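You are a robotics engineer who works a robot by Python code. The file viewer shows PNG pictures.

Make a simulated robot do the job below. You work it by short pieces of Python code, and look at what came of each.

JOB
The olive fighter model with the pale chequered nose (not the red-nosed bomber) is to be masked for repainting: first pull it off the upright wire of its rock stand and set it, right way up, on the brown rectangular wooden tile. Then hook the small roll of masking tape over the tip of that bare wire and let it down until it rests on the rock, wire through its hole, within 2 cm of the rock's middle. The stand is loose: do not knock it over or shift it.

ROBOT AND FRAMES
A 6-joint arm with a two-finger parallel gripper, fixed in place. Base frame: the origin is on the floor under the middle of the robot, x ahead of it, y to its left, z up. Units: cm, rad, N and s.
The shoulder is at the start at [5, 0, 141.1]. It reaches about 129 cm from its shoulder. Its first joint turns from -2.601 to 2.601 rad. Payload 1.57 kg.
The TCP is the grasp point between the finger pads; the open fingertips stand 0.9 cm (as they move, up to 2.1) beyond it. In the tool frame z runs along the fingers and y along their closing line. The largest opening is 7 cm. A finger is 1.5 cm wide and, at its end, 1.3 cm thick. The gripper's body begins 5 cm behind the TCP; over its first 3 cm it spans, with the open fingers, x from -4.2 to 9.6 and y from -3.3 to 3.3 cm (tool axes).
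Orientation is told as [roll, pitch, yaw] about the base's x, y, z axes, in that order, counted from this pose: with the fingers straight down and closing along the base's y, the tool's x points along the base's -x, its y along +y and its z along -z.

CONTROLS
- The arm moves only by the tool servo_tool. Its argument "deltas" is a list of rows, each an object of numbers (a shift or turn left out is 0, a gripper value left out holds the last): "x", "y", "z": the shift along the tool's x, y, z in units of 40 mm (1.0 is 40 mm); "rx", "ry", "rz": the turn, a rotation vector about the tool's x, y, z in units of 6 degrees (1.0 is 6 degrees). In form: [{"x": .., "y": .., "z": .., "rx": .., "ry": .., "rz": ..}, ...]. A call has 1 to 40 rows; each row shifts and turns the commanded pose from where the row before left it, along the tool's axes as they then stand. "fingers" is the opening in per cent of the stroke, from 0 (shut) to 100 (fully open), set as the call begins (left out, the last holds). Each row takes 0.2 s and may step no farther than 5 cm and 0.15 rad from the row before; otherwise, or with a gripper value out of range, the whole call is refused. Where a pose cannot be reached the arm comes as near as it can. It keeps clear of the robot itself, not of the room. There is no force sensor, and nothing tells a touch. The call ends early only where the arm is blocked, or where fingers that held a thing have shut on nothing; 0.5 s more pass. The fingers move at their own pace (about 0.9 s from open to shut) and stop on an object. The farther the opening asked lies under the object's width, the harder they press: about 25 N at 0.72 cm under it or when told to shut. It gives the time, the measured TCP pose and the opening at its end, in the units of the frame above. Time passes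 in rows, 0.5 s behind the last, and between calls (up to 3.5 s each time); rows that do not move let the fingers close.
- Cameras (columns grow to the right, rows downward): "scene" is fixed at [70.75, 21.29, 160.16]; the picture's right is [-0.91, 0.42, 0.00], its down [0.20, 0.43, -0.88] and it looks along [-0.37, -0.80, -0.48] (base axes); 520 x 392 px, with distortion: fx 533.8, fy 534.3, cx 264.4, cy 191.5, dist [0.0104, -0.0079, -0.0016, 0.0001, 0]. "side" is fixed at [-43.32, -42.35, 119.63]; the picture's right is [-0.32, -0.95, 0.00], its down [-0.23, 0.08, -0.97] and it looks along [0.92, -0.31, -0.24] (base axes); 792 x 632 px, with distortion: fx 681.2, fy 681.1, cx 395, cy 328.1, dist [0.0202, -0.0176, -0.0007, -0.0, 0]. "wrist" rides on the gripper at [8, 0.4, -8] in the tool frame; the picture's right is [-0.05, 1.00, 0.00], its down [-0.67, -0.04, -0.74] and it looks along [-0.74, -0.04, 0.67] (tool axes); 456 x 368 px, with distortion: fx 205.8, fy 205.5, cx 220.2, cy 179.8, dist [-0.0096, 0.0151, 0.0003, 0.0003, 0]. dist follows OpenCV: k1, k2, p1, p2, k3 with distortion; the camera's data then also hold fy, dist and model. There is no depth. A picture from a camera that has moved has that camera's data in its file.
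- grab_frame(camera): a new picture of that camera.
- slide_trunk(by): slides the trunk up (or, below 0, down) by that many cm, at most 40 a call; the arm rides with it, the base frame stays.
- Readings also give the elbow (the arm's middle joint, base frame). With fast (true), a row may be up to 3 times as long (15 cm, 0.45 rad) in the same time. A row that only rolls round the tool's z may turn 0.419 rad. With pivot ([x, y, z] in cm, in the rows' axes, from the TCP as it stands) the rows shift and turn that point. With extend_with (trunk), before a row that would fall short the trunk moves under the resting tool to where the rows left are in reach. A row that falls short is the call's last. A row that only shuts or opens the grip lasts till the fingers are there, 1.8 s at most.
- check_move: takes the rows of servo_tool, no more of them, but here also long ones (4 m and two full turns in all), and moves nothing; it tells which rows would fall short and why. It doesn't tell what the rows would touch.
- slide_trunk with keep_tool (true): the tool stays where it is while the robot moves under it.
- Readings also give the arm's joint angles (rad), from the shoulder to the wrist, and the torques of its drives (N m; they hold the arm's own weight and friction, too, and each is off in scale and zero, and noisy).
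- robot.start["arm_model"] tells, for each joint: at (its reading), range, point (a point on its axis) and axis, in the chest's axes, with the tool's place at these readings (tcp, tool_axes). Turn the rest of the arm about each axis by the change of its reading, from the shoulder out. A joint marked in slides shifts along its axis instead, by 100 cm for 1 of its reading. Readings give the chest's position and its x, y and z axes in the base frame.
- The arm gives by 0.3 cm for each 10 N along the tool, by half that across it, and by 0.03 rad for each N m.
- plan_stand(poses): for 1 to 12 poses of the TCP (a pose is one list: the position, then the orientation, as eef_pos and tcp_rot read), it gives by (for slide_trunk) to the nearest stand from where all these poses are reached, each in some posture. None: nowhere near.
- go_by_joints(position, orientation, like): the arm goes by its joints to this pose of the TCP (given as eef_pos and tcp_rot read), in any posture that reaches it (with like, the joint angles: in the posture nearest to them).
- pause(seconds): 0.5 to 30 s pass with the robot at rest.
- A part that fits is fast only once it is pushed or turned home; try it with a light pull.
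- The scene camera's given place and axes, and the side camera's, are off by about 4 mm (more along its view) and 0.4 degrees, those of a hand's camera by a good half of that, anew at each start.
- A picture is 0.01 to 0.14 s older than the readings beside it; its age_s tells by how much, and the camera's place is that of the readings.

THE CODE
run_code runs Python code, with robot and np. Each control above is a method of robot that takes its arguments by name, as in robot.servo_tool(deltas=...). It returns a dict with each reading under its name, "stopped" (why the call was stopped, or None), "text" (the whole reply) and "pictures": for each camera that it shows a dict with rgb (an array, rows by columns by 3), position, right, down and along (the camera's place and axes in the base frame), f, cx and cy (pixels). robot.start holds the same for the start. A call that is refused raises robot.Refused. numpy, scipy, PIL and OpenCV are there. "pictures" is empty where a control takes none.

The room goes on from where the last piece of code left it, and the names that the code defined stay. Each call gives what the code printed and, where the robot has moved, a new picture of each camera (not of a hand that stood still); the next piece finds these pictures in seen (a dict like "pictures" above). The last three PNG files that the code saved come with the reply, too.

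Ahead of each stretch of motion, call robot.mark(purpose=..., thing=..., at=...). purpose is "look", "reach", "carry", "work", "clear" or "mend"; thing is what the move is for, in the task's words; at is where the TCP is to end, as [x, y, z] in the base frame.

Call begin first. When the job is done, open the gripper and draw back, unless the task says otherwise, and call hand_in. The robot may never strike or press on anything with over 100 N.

Request:
begin()

```text
The code runs in /workdir/runs/start0.
t: 0.0
eef_pos: [30.39, -58.75, 122.44]
tcp_rot: [0.002, 0.0, -0.002]
width: 6.96
joint angles: [1.164, 0.0, 0.084, 0.077, 0.0, -1.571, -1.164]
joint torques: [-0.01, -0.02, 0.1, -0.1, -0.02, 0.0, 0.02]
elbow: [26.43, -49.53, 141.1]
trunk travel left (down, up): [-90.6, 6.4]
chest position: [0.01, -0.02, 141.18]
chest axes: [[1.0, 0.0, 0.0], [0.0, 1.0, 0.0], [0.0, 0.0, 1.0]]
at 0 s; pictures: scene, wrist, side
```

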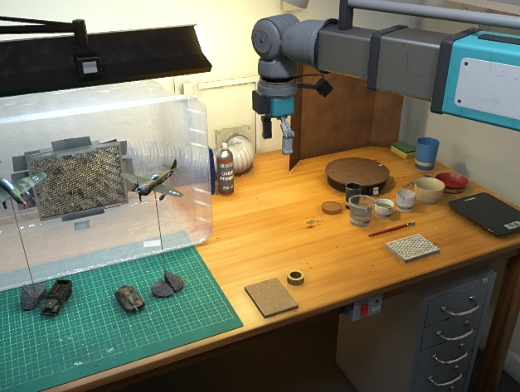

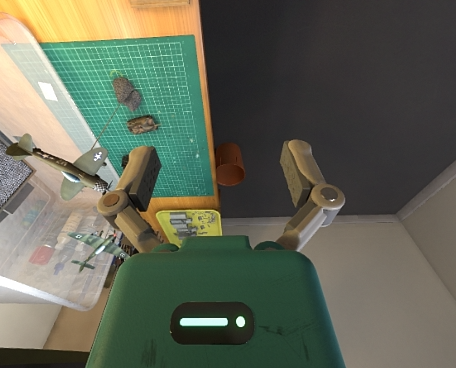

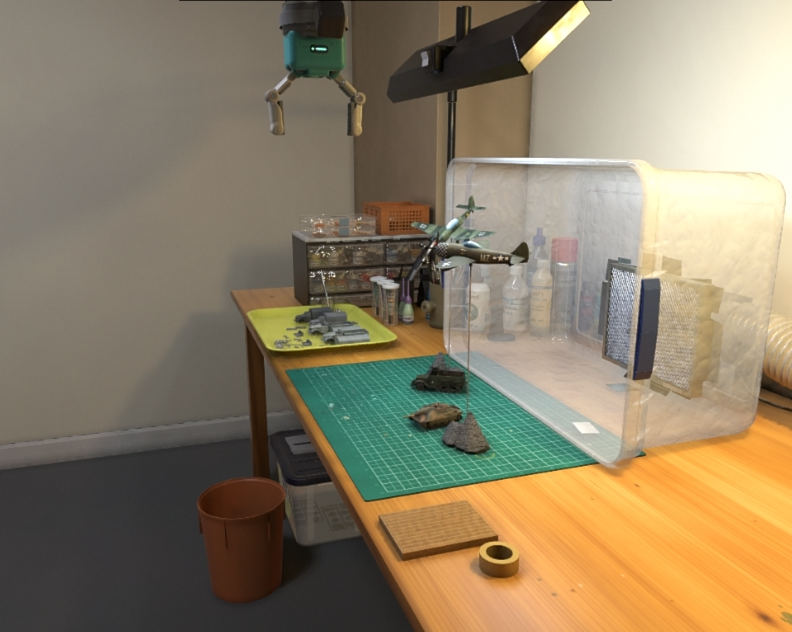

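```python
import cv2, numpy as np
from PIL import Image
S=robot.start
print(S.keys())
print(S['arm_model'])
P0=S['pictures']
for k,v in P0.items():
    print(k,{a:(b if a!='rgb' else b.shape) for a,b in v.items()})
def crop(pic,x0,y0,x1,y1,s,name,grid=10):
    im=pic['rgb'][y0:y1,x0:x1]
    im=cv2.resize(im,None,fx=s,fy=s,interpolation=cv2.INTER_CUBIC).copy()
    if grid:
        for x in range((x0//grid+1)*grid,x1,grid):
            X=int((x-x0+0.5)*s); cv2.line(im,(X,0),(X,6),(255,255,0),1); 
            if x%(2*grid)==0: cv2.putText(im,str(x),(X-12,18),0,0.4,(255,0,0),1)
        for y in range((y0//grid+1)*grid,y1,grid):
            Y=int((y-y0+0.5)*s); cv2.line(im,(0,Y),(6,Y),(255,255,0),1); 
            if y%(2*grid)==0: cv2.putText(im,str(y),(8,Y+4),0,0.4,(255,0,0),1)
    Image.fromarray(im).save(name)
    return im
crop(P0['side'],390,180,550,310,7,'a.png')
crop(P0['scene'],105,145,205,310,6,'b.png')
crop(P0['wrist'],0,60,170,230,6,'c.png')
```

```text
dict_keys(['stopped', 'text', 't', 'eef_pos', 'tcp_rot', 'width', 'joint angles', 'joint torques', 'elbow', 'trunk travel left (down, up)', 'chest position', 'chest axes', 'pictures', 'arm_model'])
{'at': [1.16413, 0.0, 0.08308, 0.07662, 0.0, -1.5708, -1.16413], 'range': [[-2.56563, 2.56563], [0.0, 0.0], [0.0, 0.31416], [0.0, 0.31416], [-2.86234, 2.86234], [-2.00713, 2.00713], [-3.00197, 3.00197]], 'point': [[5.0, 0.0, -10.98], [5.0, 0.0, 0.02], [22.53, -40.7, 0.02], [26.35, -49.58, 0.02], [26.35, -49.58, 0.02], [30.31, -58.76, 0.02], [30.31, -58.76, -6.48]], 'axis': [[0.0, 0.0, -1.0], [0.0, 0.0, 0.0], [0.3955, -0.9185, 0.0], [0.3955, -0.9185, 0.0], [0.3955, -0.9185, 0.0], [-0.9185, -0.3955, 0.0001], [-0.0001, -0.0001, -1.0]], 'slides': [False, False, True, True, False, False, False], 'tcp': [30.31, -58.76, -18.59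], 'tool_axes': [[-1.0, 0.0001, 0.0001], [0.0, 1.0, -0.0001], [-0.0001, -0.0001, -1.0]]}
scene {'position': array([ 70.75,  21.29, 160.16]), 'right': array([-0.9054,  0.4245,  0.    ]), 'down': array([ 0.2022,  0.4313, -0.8793]), 'along': array([-0.3733, -0.7961, -0.4763]), 'f': 533.8, 'cx': 264.4, 'cy': 191.5, 'fy': 534.3, 'dist': array([ 0.0104, -0.0079, -0.0016,  0.0001,  0.    ]), 'model': 'radial', 'age_s': 0.072, 'rgb': (392, 520, 3)}
wrist {'position': array([ 22.45, -58.29, 130.65]), 'right': array([ 5.260e-02,  9.986e-01, -1.000e-04]), 'down': array([ 0.6656, -0.035 ,  0.7454]), 'along': array([ 0.7444, -0.0392, -0.6666]), 'f': 205.8, 'cx': 220.2, 'cy': 179.8, 'fy': 205.5, 'dist': array([-0.0096,  0.0151,  0.0003,  0.0003,  0.    ]), 'model': 'radial', 'age_s': 0.043, 'rgb': (368, 456, 3)}
side {'position': array([-43.32, -42.35, 119.63]), 'right': array([-0.3243, -0.9459,  0.    ]), 'down': array([-0.2302,  0.0789, -0.9699]), 'along': array([ 0.9175, -0.3146, -0.2433]), 'f': 681.2, 'cx': 395.0, 'cy': 328.1, 'fy': 681.1, 'dist': array([ 0.0202, -0.0176, -0.0007, -0.    ,  0.    ]), 'model': 'radial', 'age_s': 0.076, 'rgb': (632, 792, 3)}
at 0 s; pictures: a.png, b.png, c.png
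```

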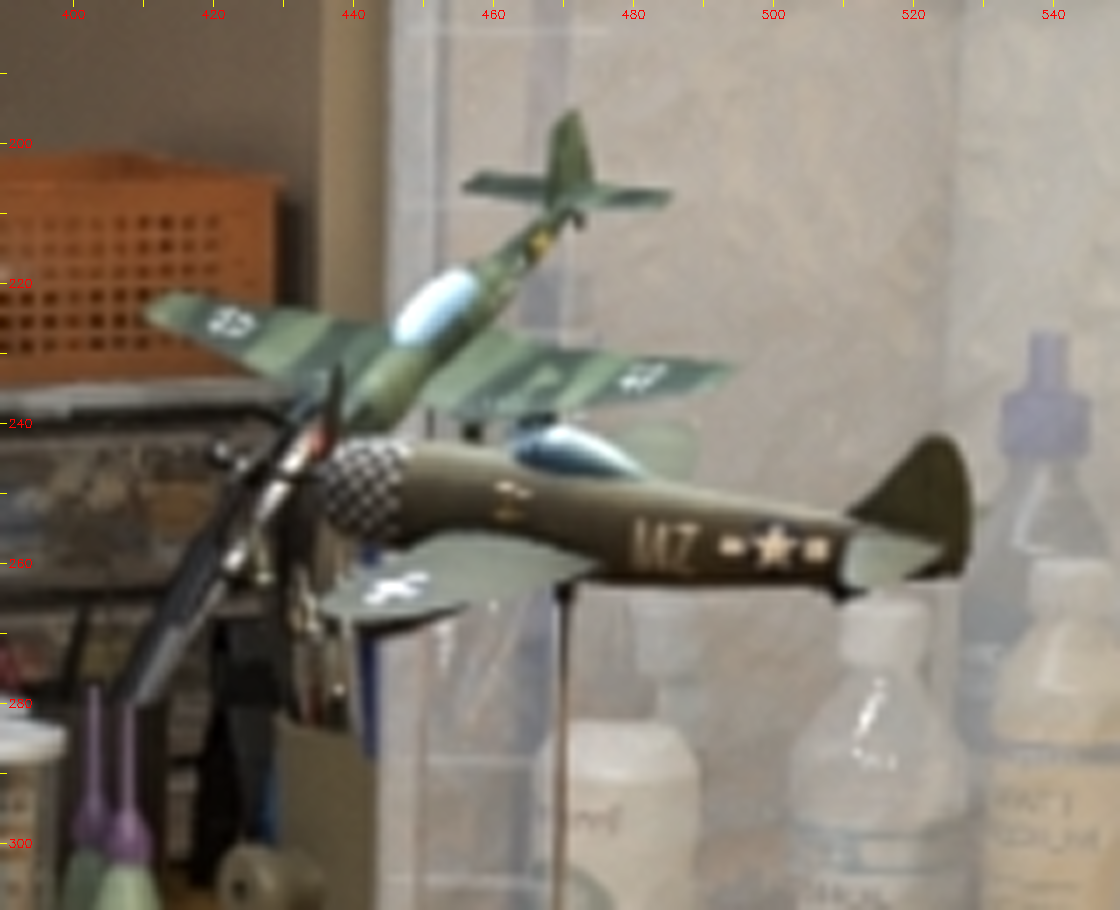

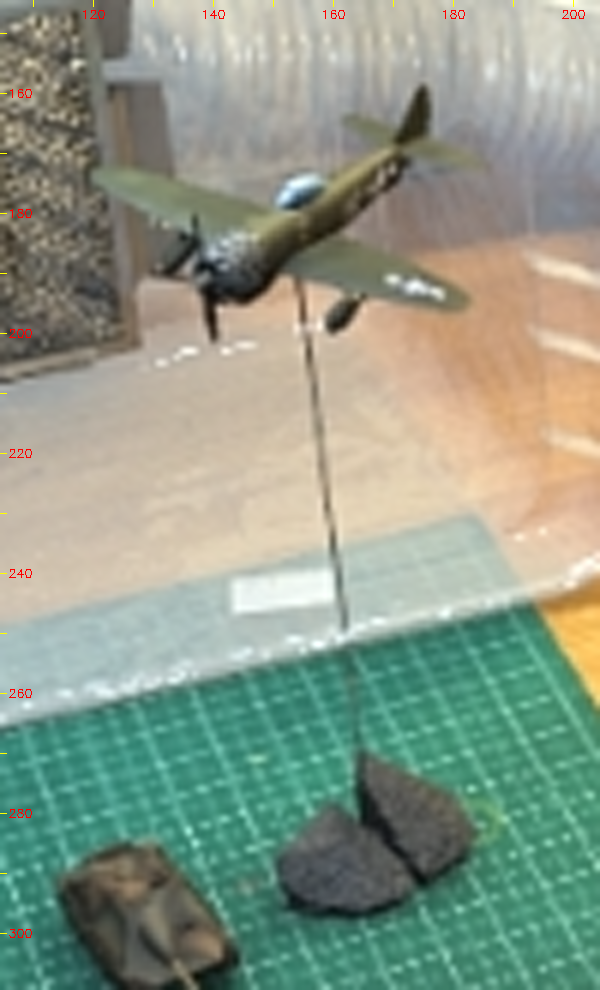

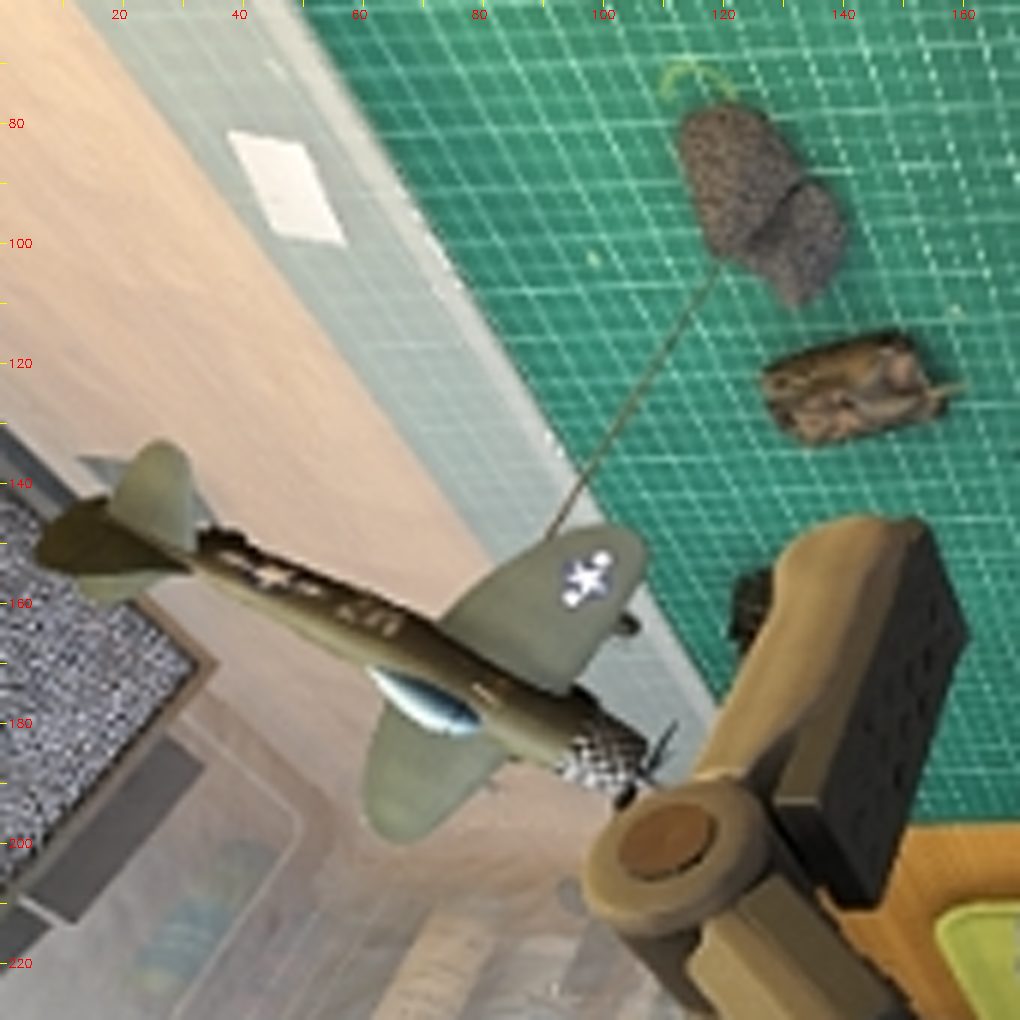

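```python
crop(P0['side'],360,370,540,600,5,'a.png')
crop(P0['scene'],0,0,520,392,2,'b.png',grid=20)
crop(P0['wrist'],0,0,456,368,2,'c.png',grid=20)
```

```text
at 0 s; pictures: a.png, b.png, c.png
```

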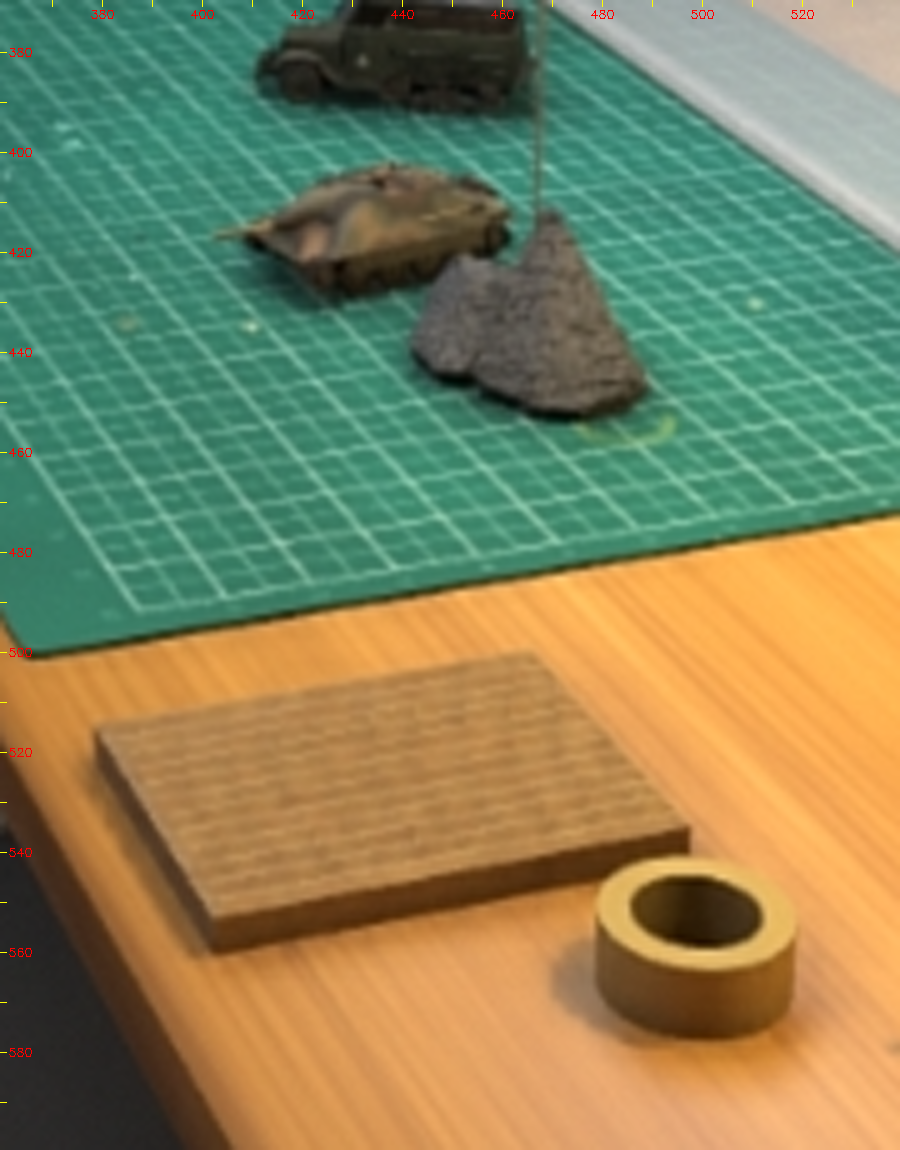

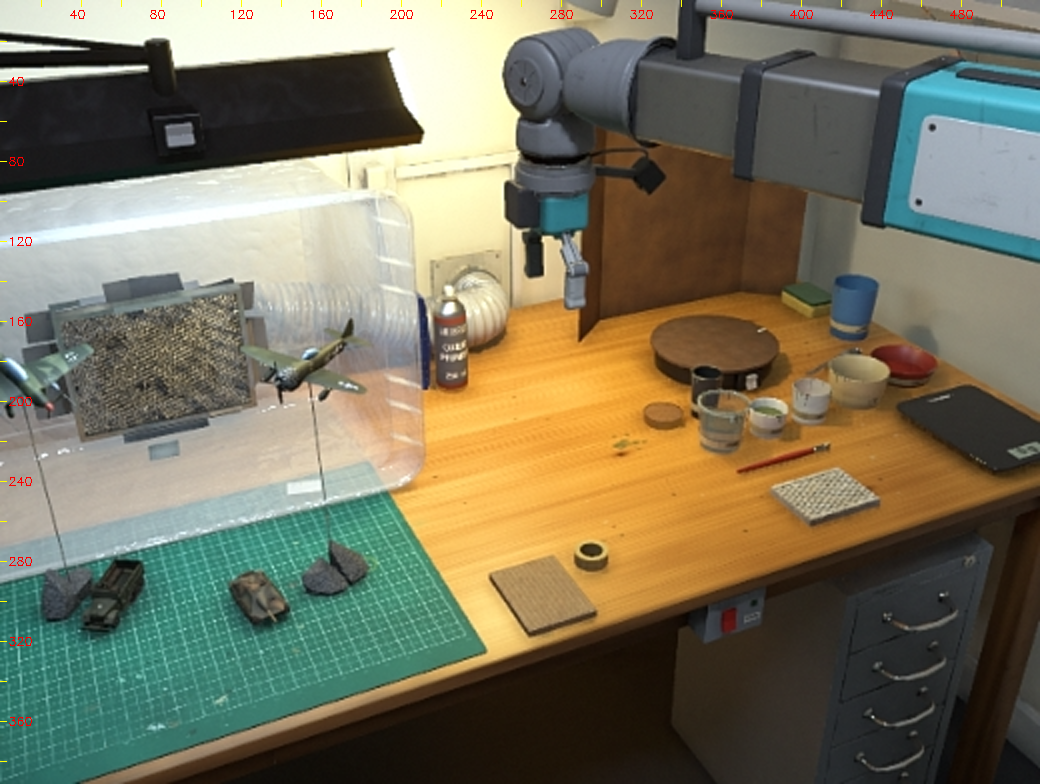

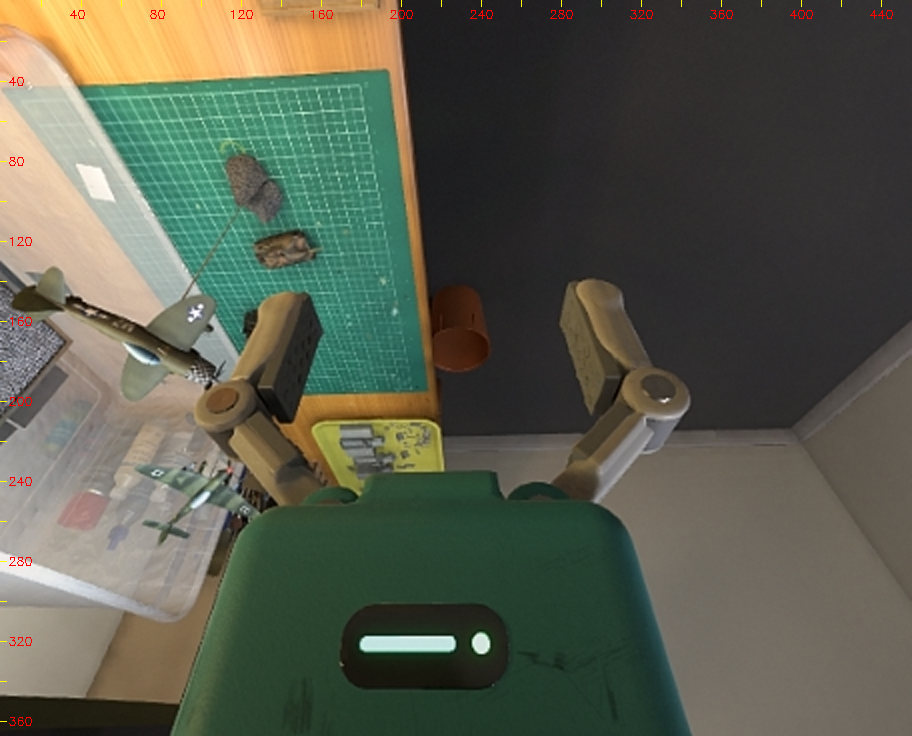

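```python
from scipy.spatial.transform import Rotation as Rot
from scipy.optimize import least_squares
np.set_printoptions(precision=3,suppress=True,linewidth=160)
def Kof(c): return np.array([[c['f'],0,c['cx']],[0,c.get('fy',c['f']),c['cy']],[0,0,1.]])
def Rof(c): return np.array([c['right'],c['down'],c['along']],float)
def ray(c,uv):
    p=cv2.undistortPoints(np.array([[uv]],float),Kof(c),np.array(c['dist'],float))[0,0]
    d=Rof(c).T@np.array([p[0],p[1],1]); return np.array(c['position'],float),d/np.linalg.norm(d)
def proj(c,X):
    X=np.atleast_2d(np.array(X,float)); Y=(X-c['position'])@Rof(c).T
    return cv2.projectPoints(Y,np.zeros(3),np.zeros(3),Kof(c),np.array(c['dist'],float))[0][:,0]
def tri(obs):
    A=np.zeros((3,3));b=np.zeros(3)
    for c,uv in obs:
        o,d=ray(c,uv);M=np.eye(3)-np.outer(d,d);A+=M;b+=M@o
    X=np.linalg.solve(A,b)
    return X,[np.round(proj(c,X)[0]-uv,1) for c,uv in obs]
def onz(c,uv,z):
    o,d=ray(c,uv);return o+d*(z-o[2])/d[2]
sc,wr,sd=P0['scene'],P0['wrist'],P0['side']
def px(x0,y0,s): return lambda X,Y:(x0+X/s-0.5,y0+Y/s-0.5)
a=px(390,180,7);b=px(105,145,6);c=px(0,60,6);a2=px(360,370,5);b2=px(0,0,2)
pts={
'fin top':[(sd,a(937,435)),(sc,b(424,84)),(wr,c(36,548))],
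'canopy':[(sd,a(565,440)),(sc,b(300,185)),(wr,c(425,708))],
'wing star':[(sd,a(395,587)),(sc,b(415,287)),(wr,c(587,580))],
'body star':[(sd,a(775,547)),(sc,b(378,180)),(wr,c(268,577))],
'wire base':[(sd,a2(537,222)),(sc,b(359,765)),(wr,c(720,264))],
'mat corner':[(sd,a2(27,657)),(sc,b2(486,652)),(wr,b2(388,70))],
'tile1':[(sd,a2(95,733)),(sc,b2(531,630))],
'tile2':[(sd,a2(532,651)),(sc,b2(489,572))],
'tile3':[(sd,a2(690,828)),(sc,b2(553,555))],
'tile4':[(sd,a2(215,918)),(sc,b2(596,610))],
'tape top':[(sd,a2(696,912)),(sc,b2(591,550))],
'Lwing tip':[(sd,a(325,607)),(sc,b(468,300)),(wr,c(630,535))],
'Rwing tip':[(sc,b(95,175)),(wr,c(390,838))],
'spinner':[(sd,a(305,485)),(sc,b(200,275)),(wr,c(650,775))],
'Lwheel':[(sc,b(341,315)),(wr,c(628,625))],
}
for k,v in pts.items(): print(k,*tri(v))
crop(sc,235,260,315,325,12,'a.png',grid=5)
crop(sd,415,225,540,295,9,'b.png',grid=5)
crop(sc,115,152,190,210,14,'c.png',grid=5)
```

```text
fin top [ 41.012 -90.417 107.647] [array([1.1, 3.6]), array([ 1.7, -1.3]), array([3. , 4.1])]
canopy [ 47.533 -85.261 107.013] [array([0.7, 3.5]), array([ 1.1, -1.5]), array([1.6, 2.4])]
wing star [ 44.912 -80.243 104.592] [array([0.1, 3.2]), array([ 0.8, -1.6]), array([1. , 1.9])]
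body star [ 43.894 -88.311 105.154] [array([0.5, 3.2]), array([ 0.8, -1.8]), array([2.1, 2. ])]
wire base [ 47.842 -85.609  80.284] [array([0.5, 2. ]), array([ 0.2, -1.4]), array([1.2, 0.9])]
mat corner [ 35.424 -65.078  75.086] [array([-0.4,  3.1]), array([ 1.5, -1.4]), array([0.1, 3.1])]
tile1 [ 30.096 -65.243  76.003] [array([-0.7,  0.9]), array([-0.3, -0.6])]
tile2 [ 30.281 -77.245  76.009] [array([-1. ,  1.4]), array([-0.3, -0.8])]
tile3 [ 21.393 -77.225  75.848] [array([-1.4,  2. ]), array([-0.4, -1.1])]
tile4 [ 21.511 -65.336  75.887] [array([-1.2,  1.5]), array([-0.4, -0.8])]
tape top [ 17.026 -75.104  76.671] [array([-1.4,  1.9]), array([-0.4, -1. ])]
Lwing tip [ 43.466 -78.241 104.585] [array([0.9, 2.7]), array([ 1.1, -1.1]), array([1.4, 2.4])]
Rwing tip [ 54.235 -91.358 105.83 ] [array([-0.2, -0.5]), array([ 0.4, -0.5])]
spinner [ 52.282 -81.426 105.841] [array([1.2, 2.1]), array([ 1.2, -0.2]), array([0.8, 2.4])]
Lwheel [ 47.667 -81.175 103.136] [array([0.2, 0.3]), array([-0.3,  0.4])]
at 0 s; pictures: a.png, b.png, c.png
```

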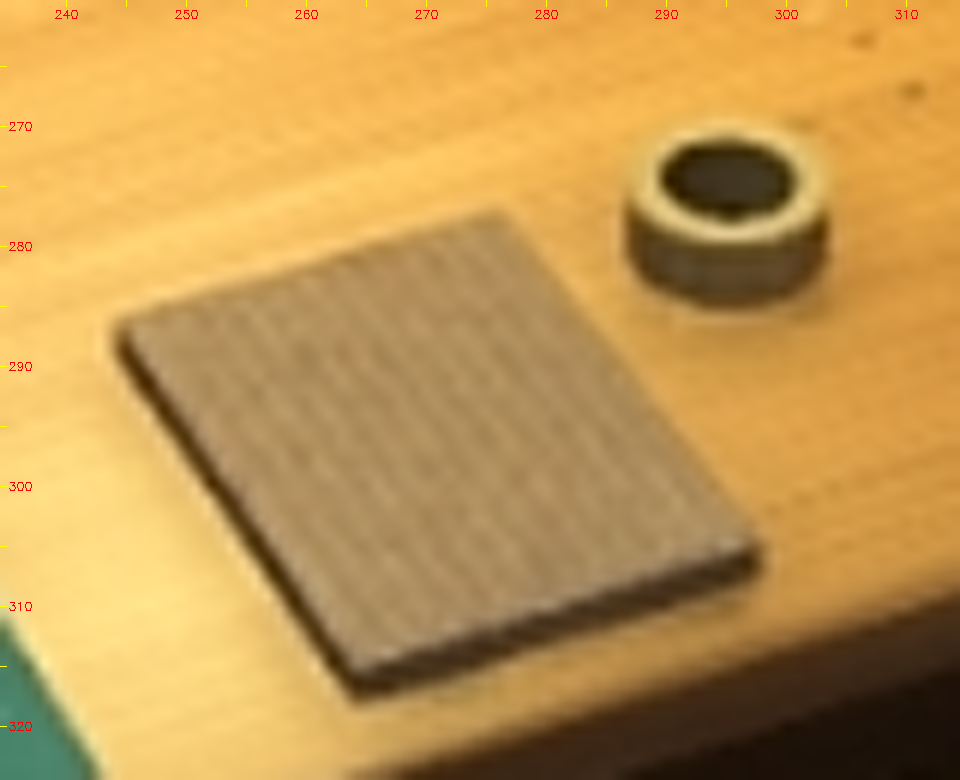

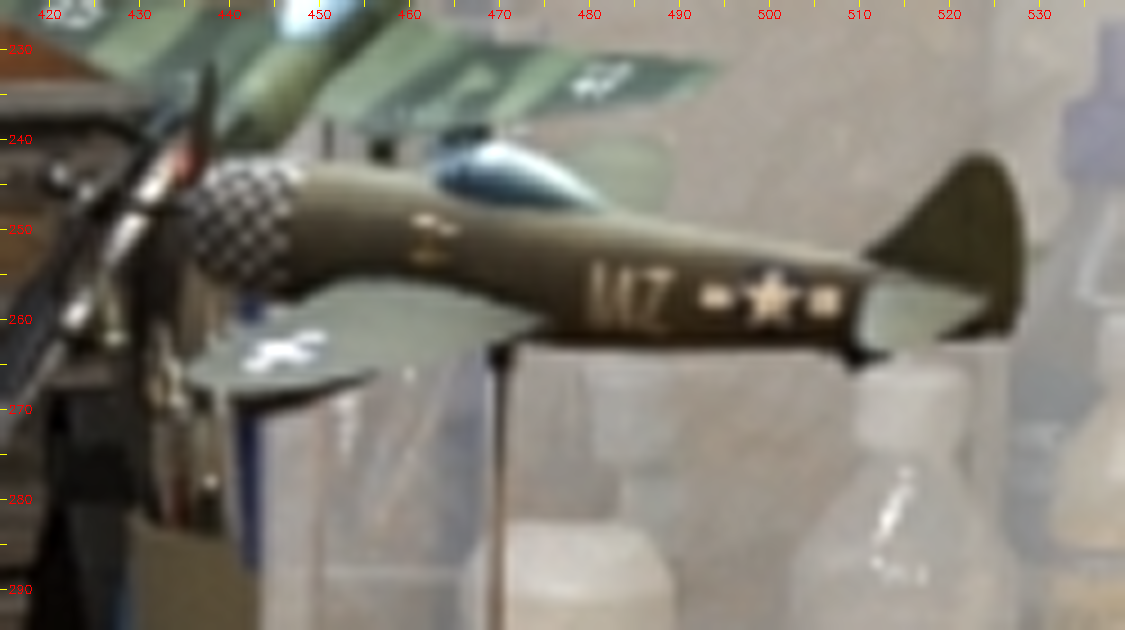

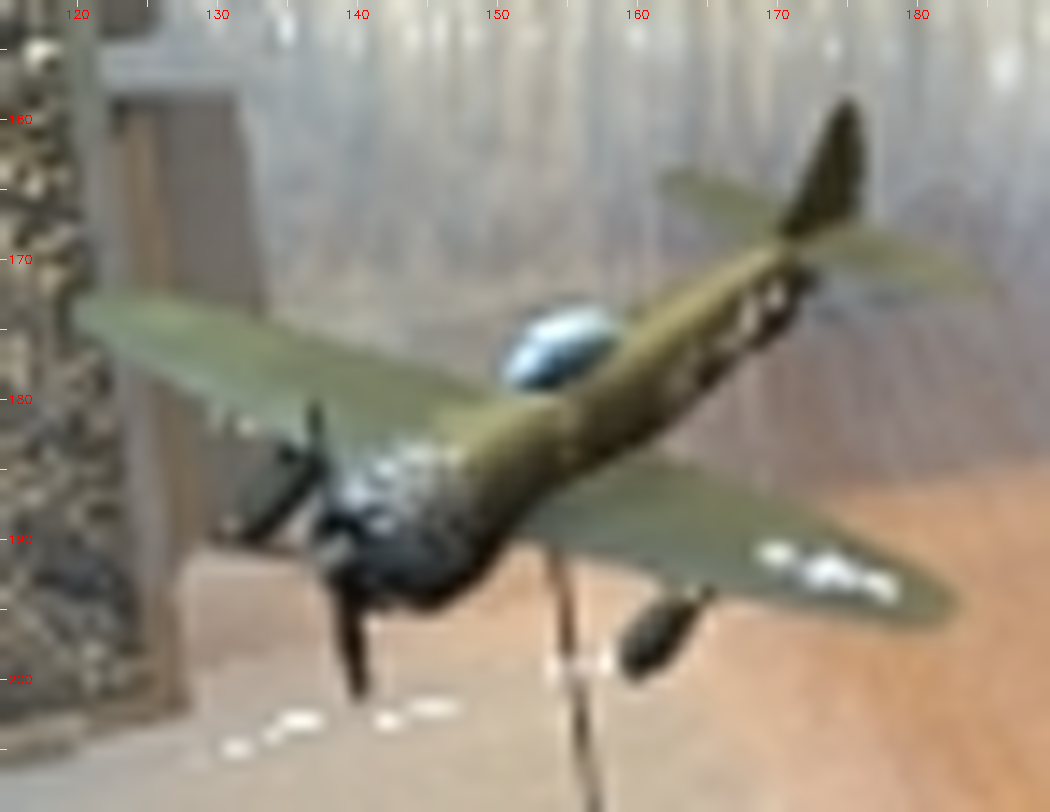

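```python
crop(sd,240,0,680,200,3,'a.png',grid=10)
crop(sc,0,0,340,160,4,'b.png',grid=10)
crop(sd,420,140,792,480,3,'c.png',grid=10)
```

```text
at 0 s; pictures: a.png, b.png, c.png
```

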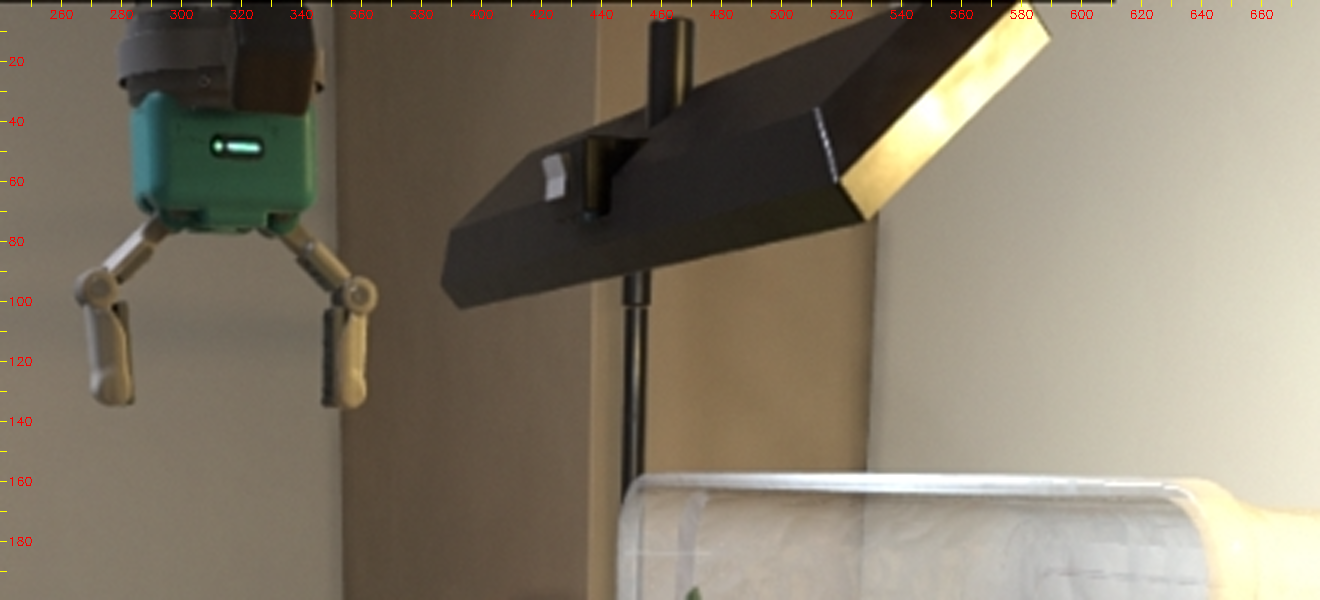

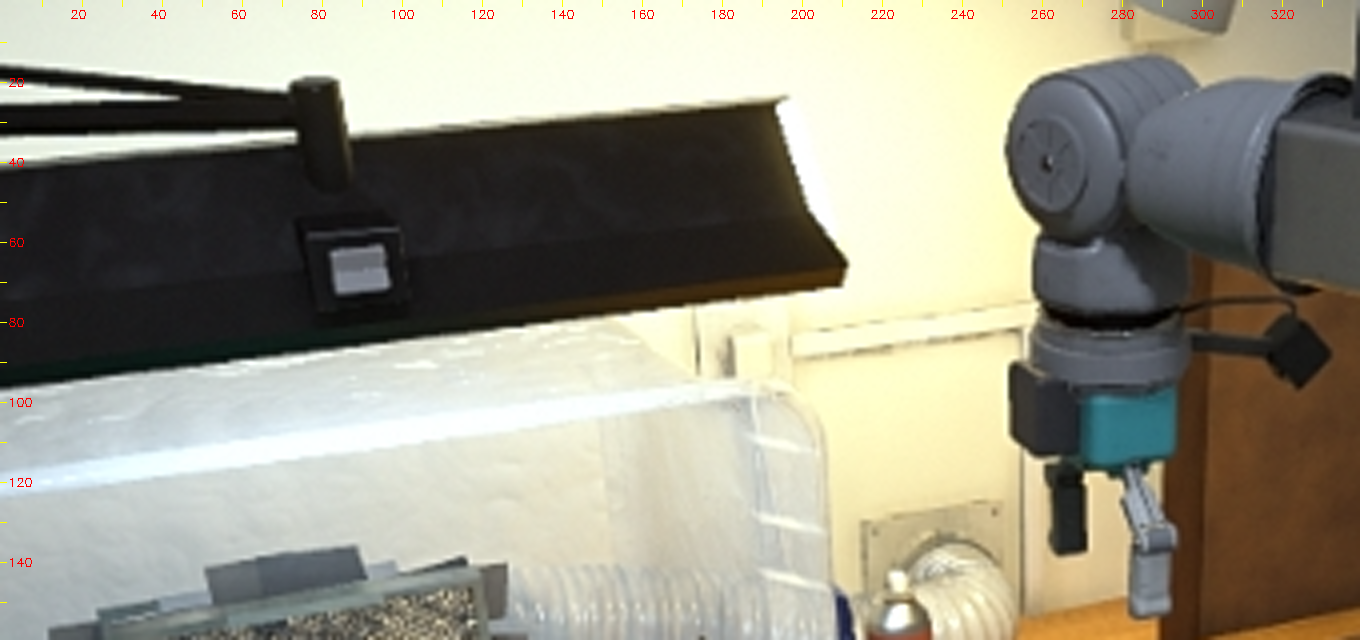

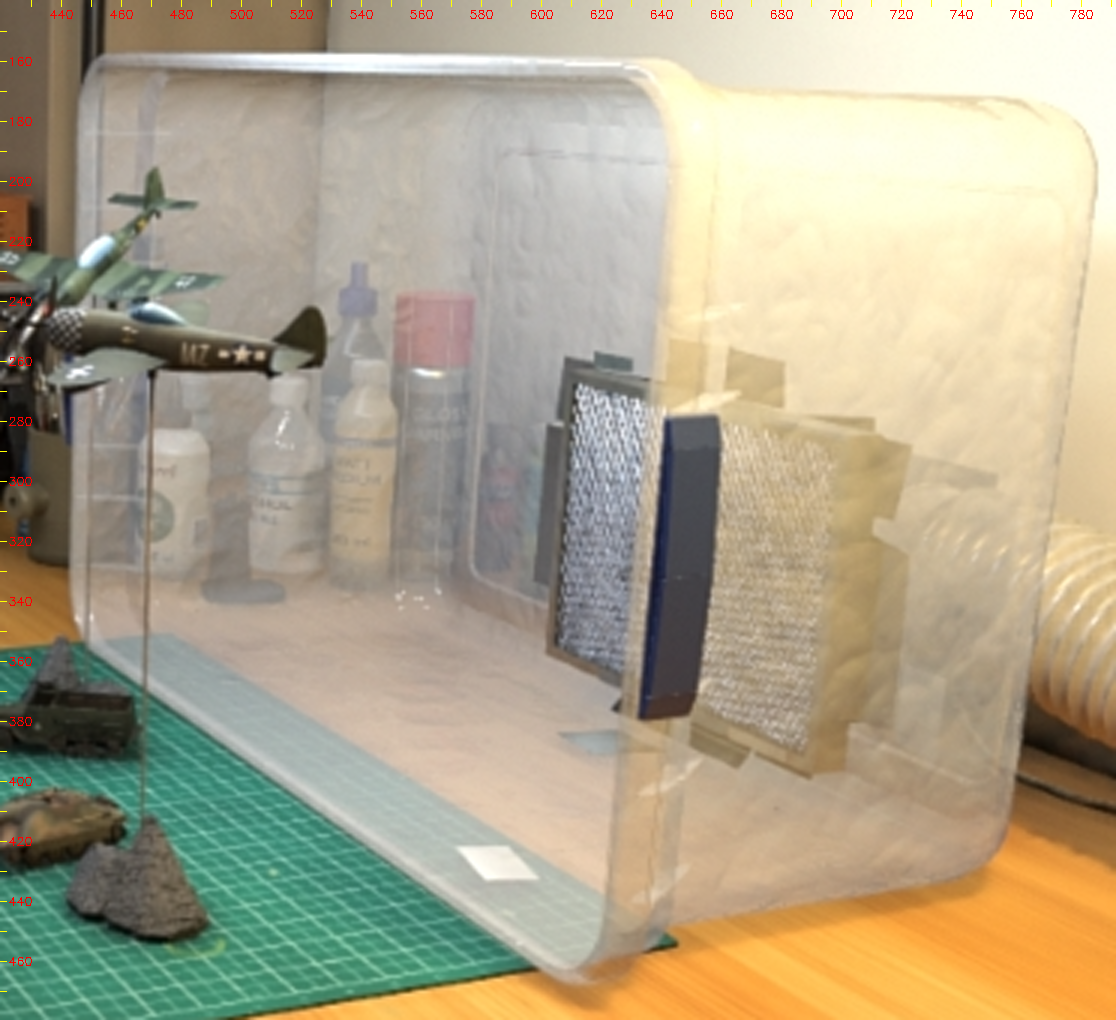

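```python
a3=px(240,0,3);b3=px(0,0,4);c3=px(420,140,3)
for k,v in {
'lamp low corner':[(sd,a3(866,220)),(sc,b3(840,286))],
'lamp corner2':[(sd,a3(839,182)),(sc,b3(847,262))],
'lamp corner3':[(sd,a3(817,108)),(sc,b3(808,210))],
'switch':[(sd,a3(553,177)),(sc,b3(360,270))],
'post top':[(sd,a3(670,18)),(sc,b3(313,80))],
'box top':[(sd,c3(630,60)),(sc,b3(740,388))],
'finger L tip':[(sd,a3(113,404)),(sc,b3(1150,614))],
'finger R tip':[(sd,a3(343,409)),(sc,b3(1068,553))],
}.items(): print(k,*tri(v))
print(onz(sd,c3(580,985),75.2),onz(sd,c3(90,655),75.2))
print(onz(sd,a3(462,309),126))
for uv in [(418,372),(590,418),(648,388),(410,345)]: print(onz(sd,a2(*uv),75.3))
print(onz(sd,a2(330,295),75.3),onz(sd,a2(505,250),75.3))
```

```text
lamp low corner [ 33.569 -85.404 128.909] [array([-1.3,  3.8]), array([ 0.2, -2.2])]
lamp corner2 [ 33.563 -84.162 130.38 ] [array([-0.9,  2.9]), array([ 0.2, -1.6])]
lamp corner3 [ 35.545 -84.106 133.343] [array([-0.9,  3.3]), array([ 0.3, -1.9])]
switch [ 58.323 -81.641 133.487] [array([-0.7,  2.6]), array([ 0.1, -2.1])]
post top [ 58.294 -87.784 141.03 ] [array([-0.8,  3.4]), array([ 0.3, -2.6])]
box top [  34.718 -101.661  118.707] [array([-1.9,  4.3]), array([ 0.1, -2.4])]
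finger L tip [ 30.79  -54.639 121.692] [array([-0.9,  2.3]), array([-0.1, -1.5])]
finger R tip [ 30.84  -62.924 121.534] [array([-1.1,  2.9]), array([-0. , -1.8])]
[  33.779 -102.696   75.2  ] [  93.793 -102.518   75.2  ]
[ 38.828 -70.325 126.   ]
[ 49.595 -82.314  75.3  ]
[ 44.666 -85.985  75.3  ]
[ 46.113 -88.691  75.3  ]
[ 51.663 -82.904  75.3  ]
[ 56.422 -81.981  75.3  ] [ 58.23  -89.233  75.3  ]
at 0 s; pictures: none, as the robot has not moved
```

```python
R0=np.diag([-1.,1,-1])
def Rfrom(rpy): return Rot.from_euler('xyz',rpy).as_matrix()@R0
def rpyof(R): return Rot.from_matrix(R@R0.T).as_euler('xyz')
def Rtool(yaw,tilt,side=0):
    # yaw: azimuth (deg) toward which the wrist leans; camera on upper side
    return Rot.from_euler('ZXY',[yaw,side,tilt],degrees=True).as_matrix()@R0
def rows_from(poses,p,R):
    rows=[]
    for q,Q in poses:
        d=R.T@(np.array(q)-p)/4.0; w=Rot.from_matrix(R.T@Q).as_rotvec(degrees=True)/6
        rows.append(dict(zip(['x','y','z','rx','ry','rz'],map(float,[*d,*w])))); p,R=np.array(q,float),Q
    return rows
p0=np.array(S['eef_pos']);Rs=Rfrom(S['tcp_rot'])
print(Rtool(39,30))
print(robot.check_move(deltas=rows_from([([44,-78,112],Rtool(39,30)),([47,-86,106],Rtool(39,30)),([26,-71,79],Rtool(90,30))],p0,Rs))['text'])
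def drawbox(im,cam,x0,y0,s,lo,hi,p,R,col):
    C=np.array([[x,y,z] for x in (lo[0],hi[0]) for y in (lo[1],hi[1]) for z in (lo[2],hi[2])])
    U=(proj(cam,C@R.T+p)-[x0,y0]+0.5)*s
    for i in range(8):
        for k in (1,2,4):
            if not i&k: cv2.line(im,tuple(U[i].astype(int)),tuple(U[i|k].astype(int)),col,1)
im=crop(sc,240,0,370,160,7,'a.png')
off=np.array([0.42,0,-0.3])
drawbox(im,sc,240,0,7,(-4.2,-3.3,-8),(9.6,3.3,-5),p0+off,Rs,(255,0,0))
drawbox(im,sc,240,0,7,(-2,-3.3,-9.5),(2,3.3,-5.7),p0+off,Rs,(0,255,0))
drawbox(im,sc,240,0,7,(-.1,-.1,-18.7),(.1,.1,-18.5),p0+off,Rs,(255,0,0))
drawbox(im,sc,240,0,7,(7.9,.3,-8.1),(8.1,.5,-7.9),p0+off,Rs,(255,255,0))
Image.fromarray(im).save('a.png')
g=dict(sc);g['rgb']=(255*(sc['rgb']/255.)**0.55).astype(np.uint8)
crop(g,240,60,345,160,9,'b.png')
crop(sd,255,0,375,145,7,'c.png')
```

```text
[[-0.673 -0.629 -0.389]
 [-0.545  0.777 -0.315]
 [ 0.5    0.    -0.866]]
would fall short: row 1, 2, 3 (row 1: the arm can't take that pose from this posture; short by 25.5 cm and 0.855 rad; no clear posture reaches the last pose from here; with extend_with the robot looks for a place from which the rows are in reach)
at 0 s; pictures: scene, wrist, side, a.png, b.png, c.png
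```

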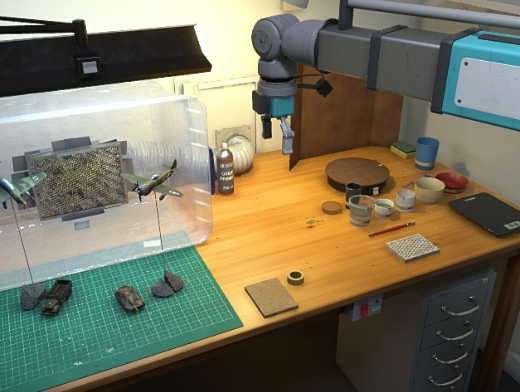

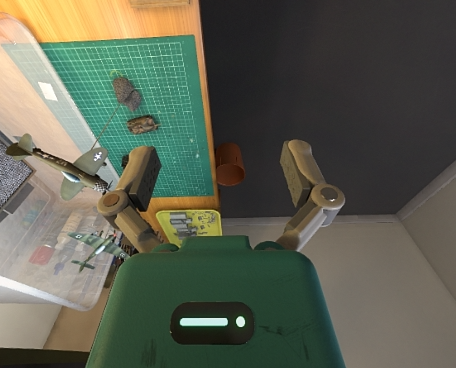

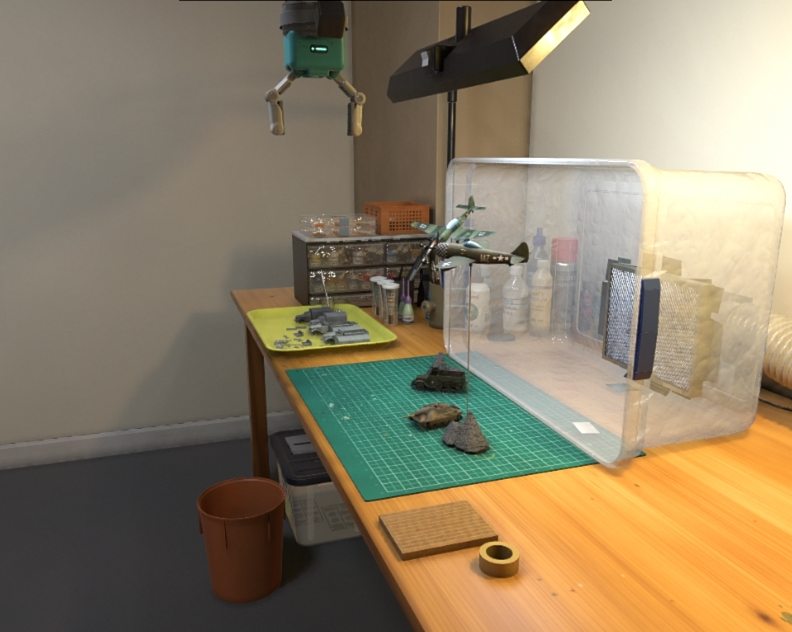

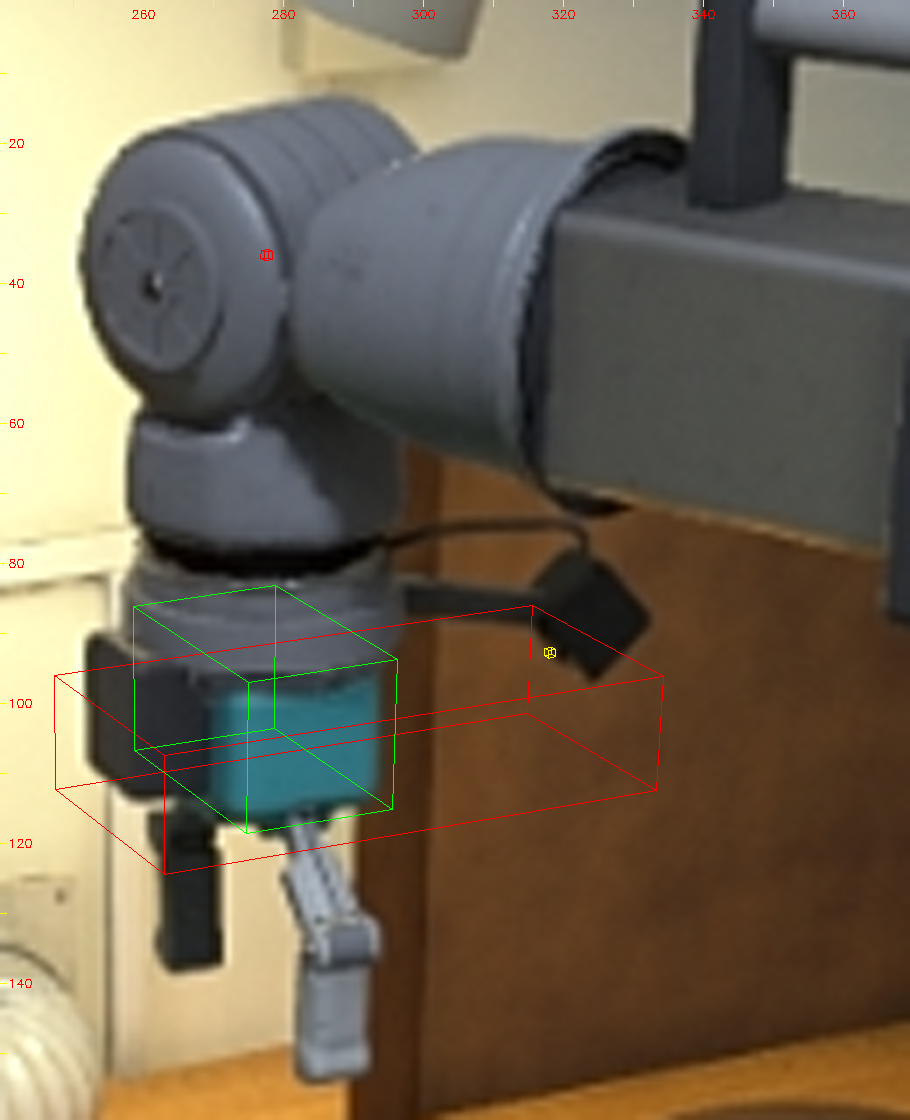

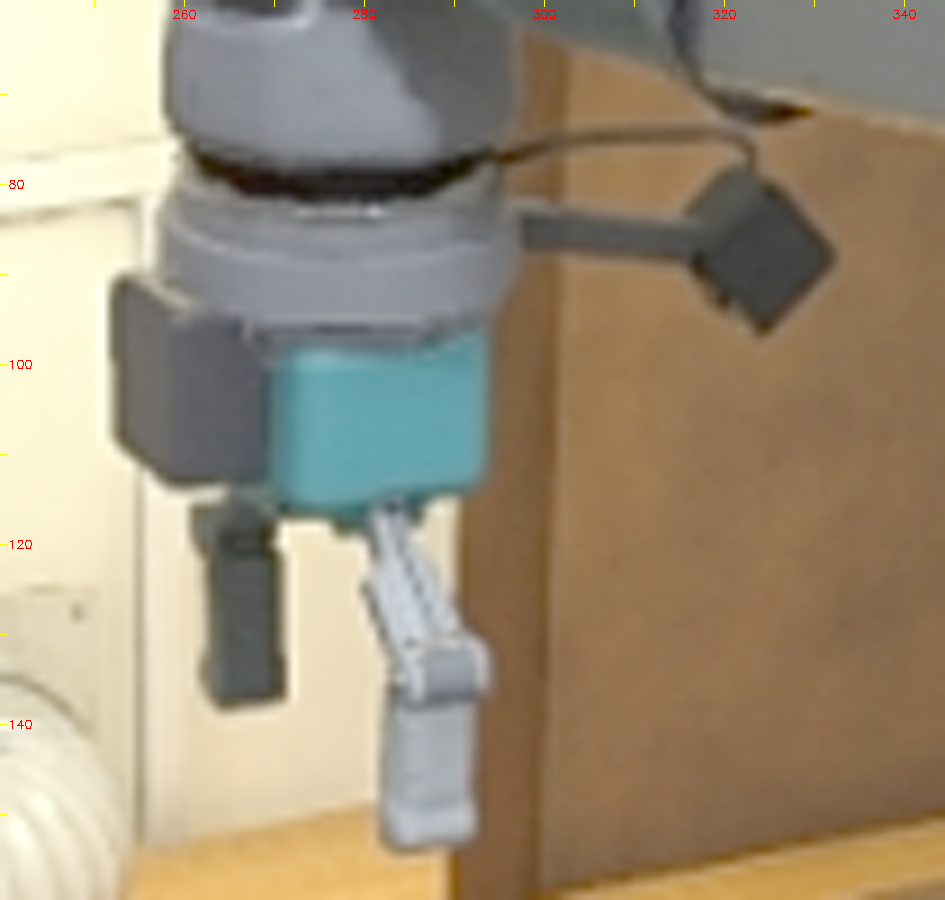

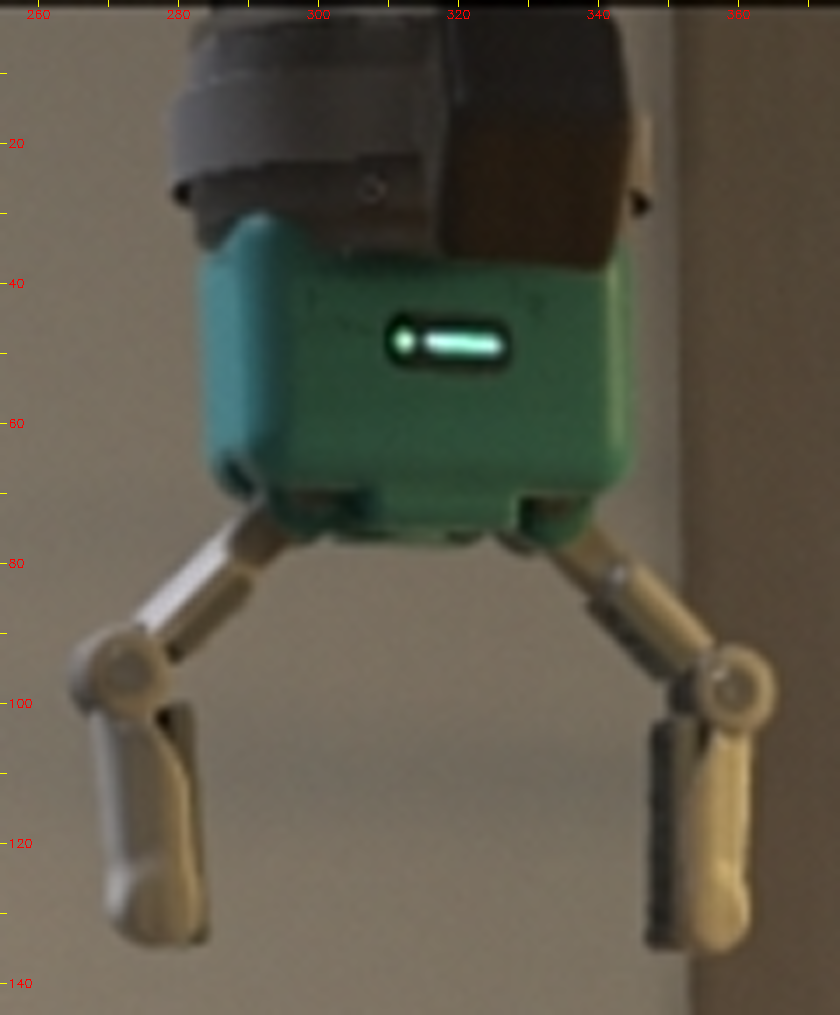

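```python
for dz in [-1,-2,-3,-4,-5,-6,-8,-12,2,4,6]:
    print(dz,robot.check_move(deltas=rows_from([(p0+[0,0,dz],Rs)],p0,Rs))['text'][:260])
print(robot.check_move(deltas=rows_from([(p0+[0,0,-k],Rs) for k in range(1,20)],p0,Rs))['text'])
print(robot.plan_stand(poses=[[47,-86,106,*rpyof(Rtool(39,30))],[47,-86,110,*rpyof(Rtool(39,30))]])['text'])
print(robot.plan_stand(poses=[[47,-86,106,*rpyof(Rtool(39,30))]])['text'])
```

```text
-1 would fall short: row 1 (row 1: the arm can't take that pose from this posture; short by 1.0 cm and 0.0 rad; no clear posture reaches the last pose from here; with extend_with the robot looks for a place from which the rows are in reach)
-2 would fall short: row 1 (row 1: the arm can't take that pose from this posture; short by 2.0 cm and 0.0 rad; no clear posture reaches the last pose from here; with extend_with the robot looks for a place from which the rows are in reach)
-3 would fall short: row 1 (row 1: the arm can't take that pose from this posture; short by 2.9 cm and 0.0 rad; no clear posture reaches the last pose from here; with extend_with the robot looks for a place from which the rows are in reach)
-4 would fall short: row 1 (row 1: the arm can't take that pose from this posture; short by 3.9 cm and 0.0 rad; no clear posture reaches the last pose from here; with extend_with the robot looks for a place from which the rows are in reach)
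-5 would fall short: row 1 (row 1: the arm can't take that pose from this posture; short by 4.9 cm and 0.0 rad; the last pose is in reach with the trunk moved by -5.0 cm; with extend_with the robot looks for a place from which the rows are in reach)
-6 would fall short: row 1 (row 1: the arm can't take that pose from this posture; short by 5.9 cm and 0.0 rad; no clear posture reaches the last pose from here; with extend_with the robot looks for a place from which the rows are in reach)
-8 would fall short: row 1 (row 1: the arm can't take that pose from this posture; short by 7.9 cm and 0.0 rad; no clear posture reaches the last pose from here; with extend_with the robot looks for a place from which the rows are in reach)
-12 would fall short: row 1 (row 1: the arm can't take that pose from this posture; short by 11.9 cm and 0.0 rad; no clear posture reaches the last pose from here; with extend_with the robot looks for a place from which the rows are in reach)
2 would fall short: row 1 (row 1: the arm can't take that pose from this posture; short by 2.0 cm and 0.0 rad; no clear posture reaches the last pose from here; with extend_with the robot looks for a place from which the rows are in reach)
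4 would fall short: row 1 (row 1: the arm can't take that pose from this posture; short by 4.1 cm and 0.0 rad; no clear posture reaches the last pose from here; with extend_with the robot looks for a place from which the rows are in reach)
6 would fall short: row 1 (row 1: the arm can't take that pose from this posture; short by 6.1 cm and 0.0 rad; no clear posture reaches the last pose from here; with extend_with the robot looks for a place from which the rows are in reach)
would fall short: row 1, 2, 3, 4, 5, 6, 7, 8, 9, 10, 11, 12, 13, 14, 15, 16, 17, 18, 19 (row 1: the arm can't take that pose from this posture; short by 1.0 cm and 0.0 rad; no clear posture reaches the last pose from here; with extend_with the robot looks for a place from which the rows are in reach)
by: None
by: None
at 0 s; pictures: scene, wrist, side
```

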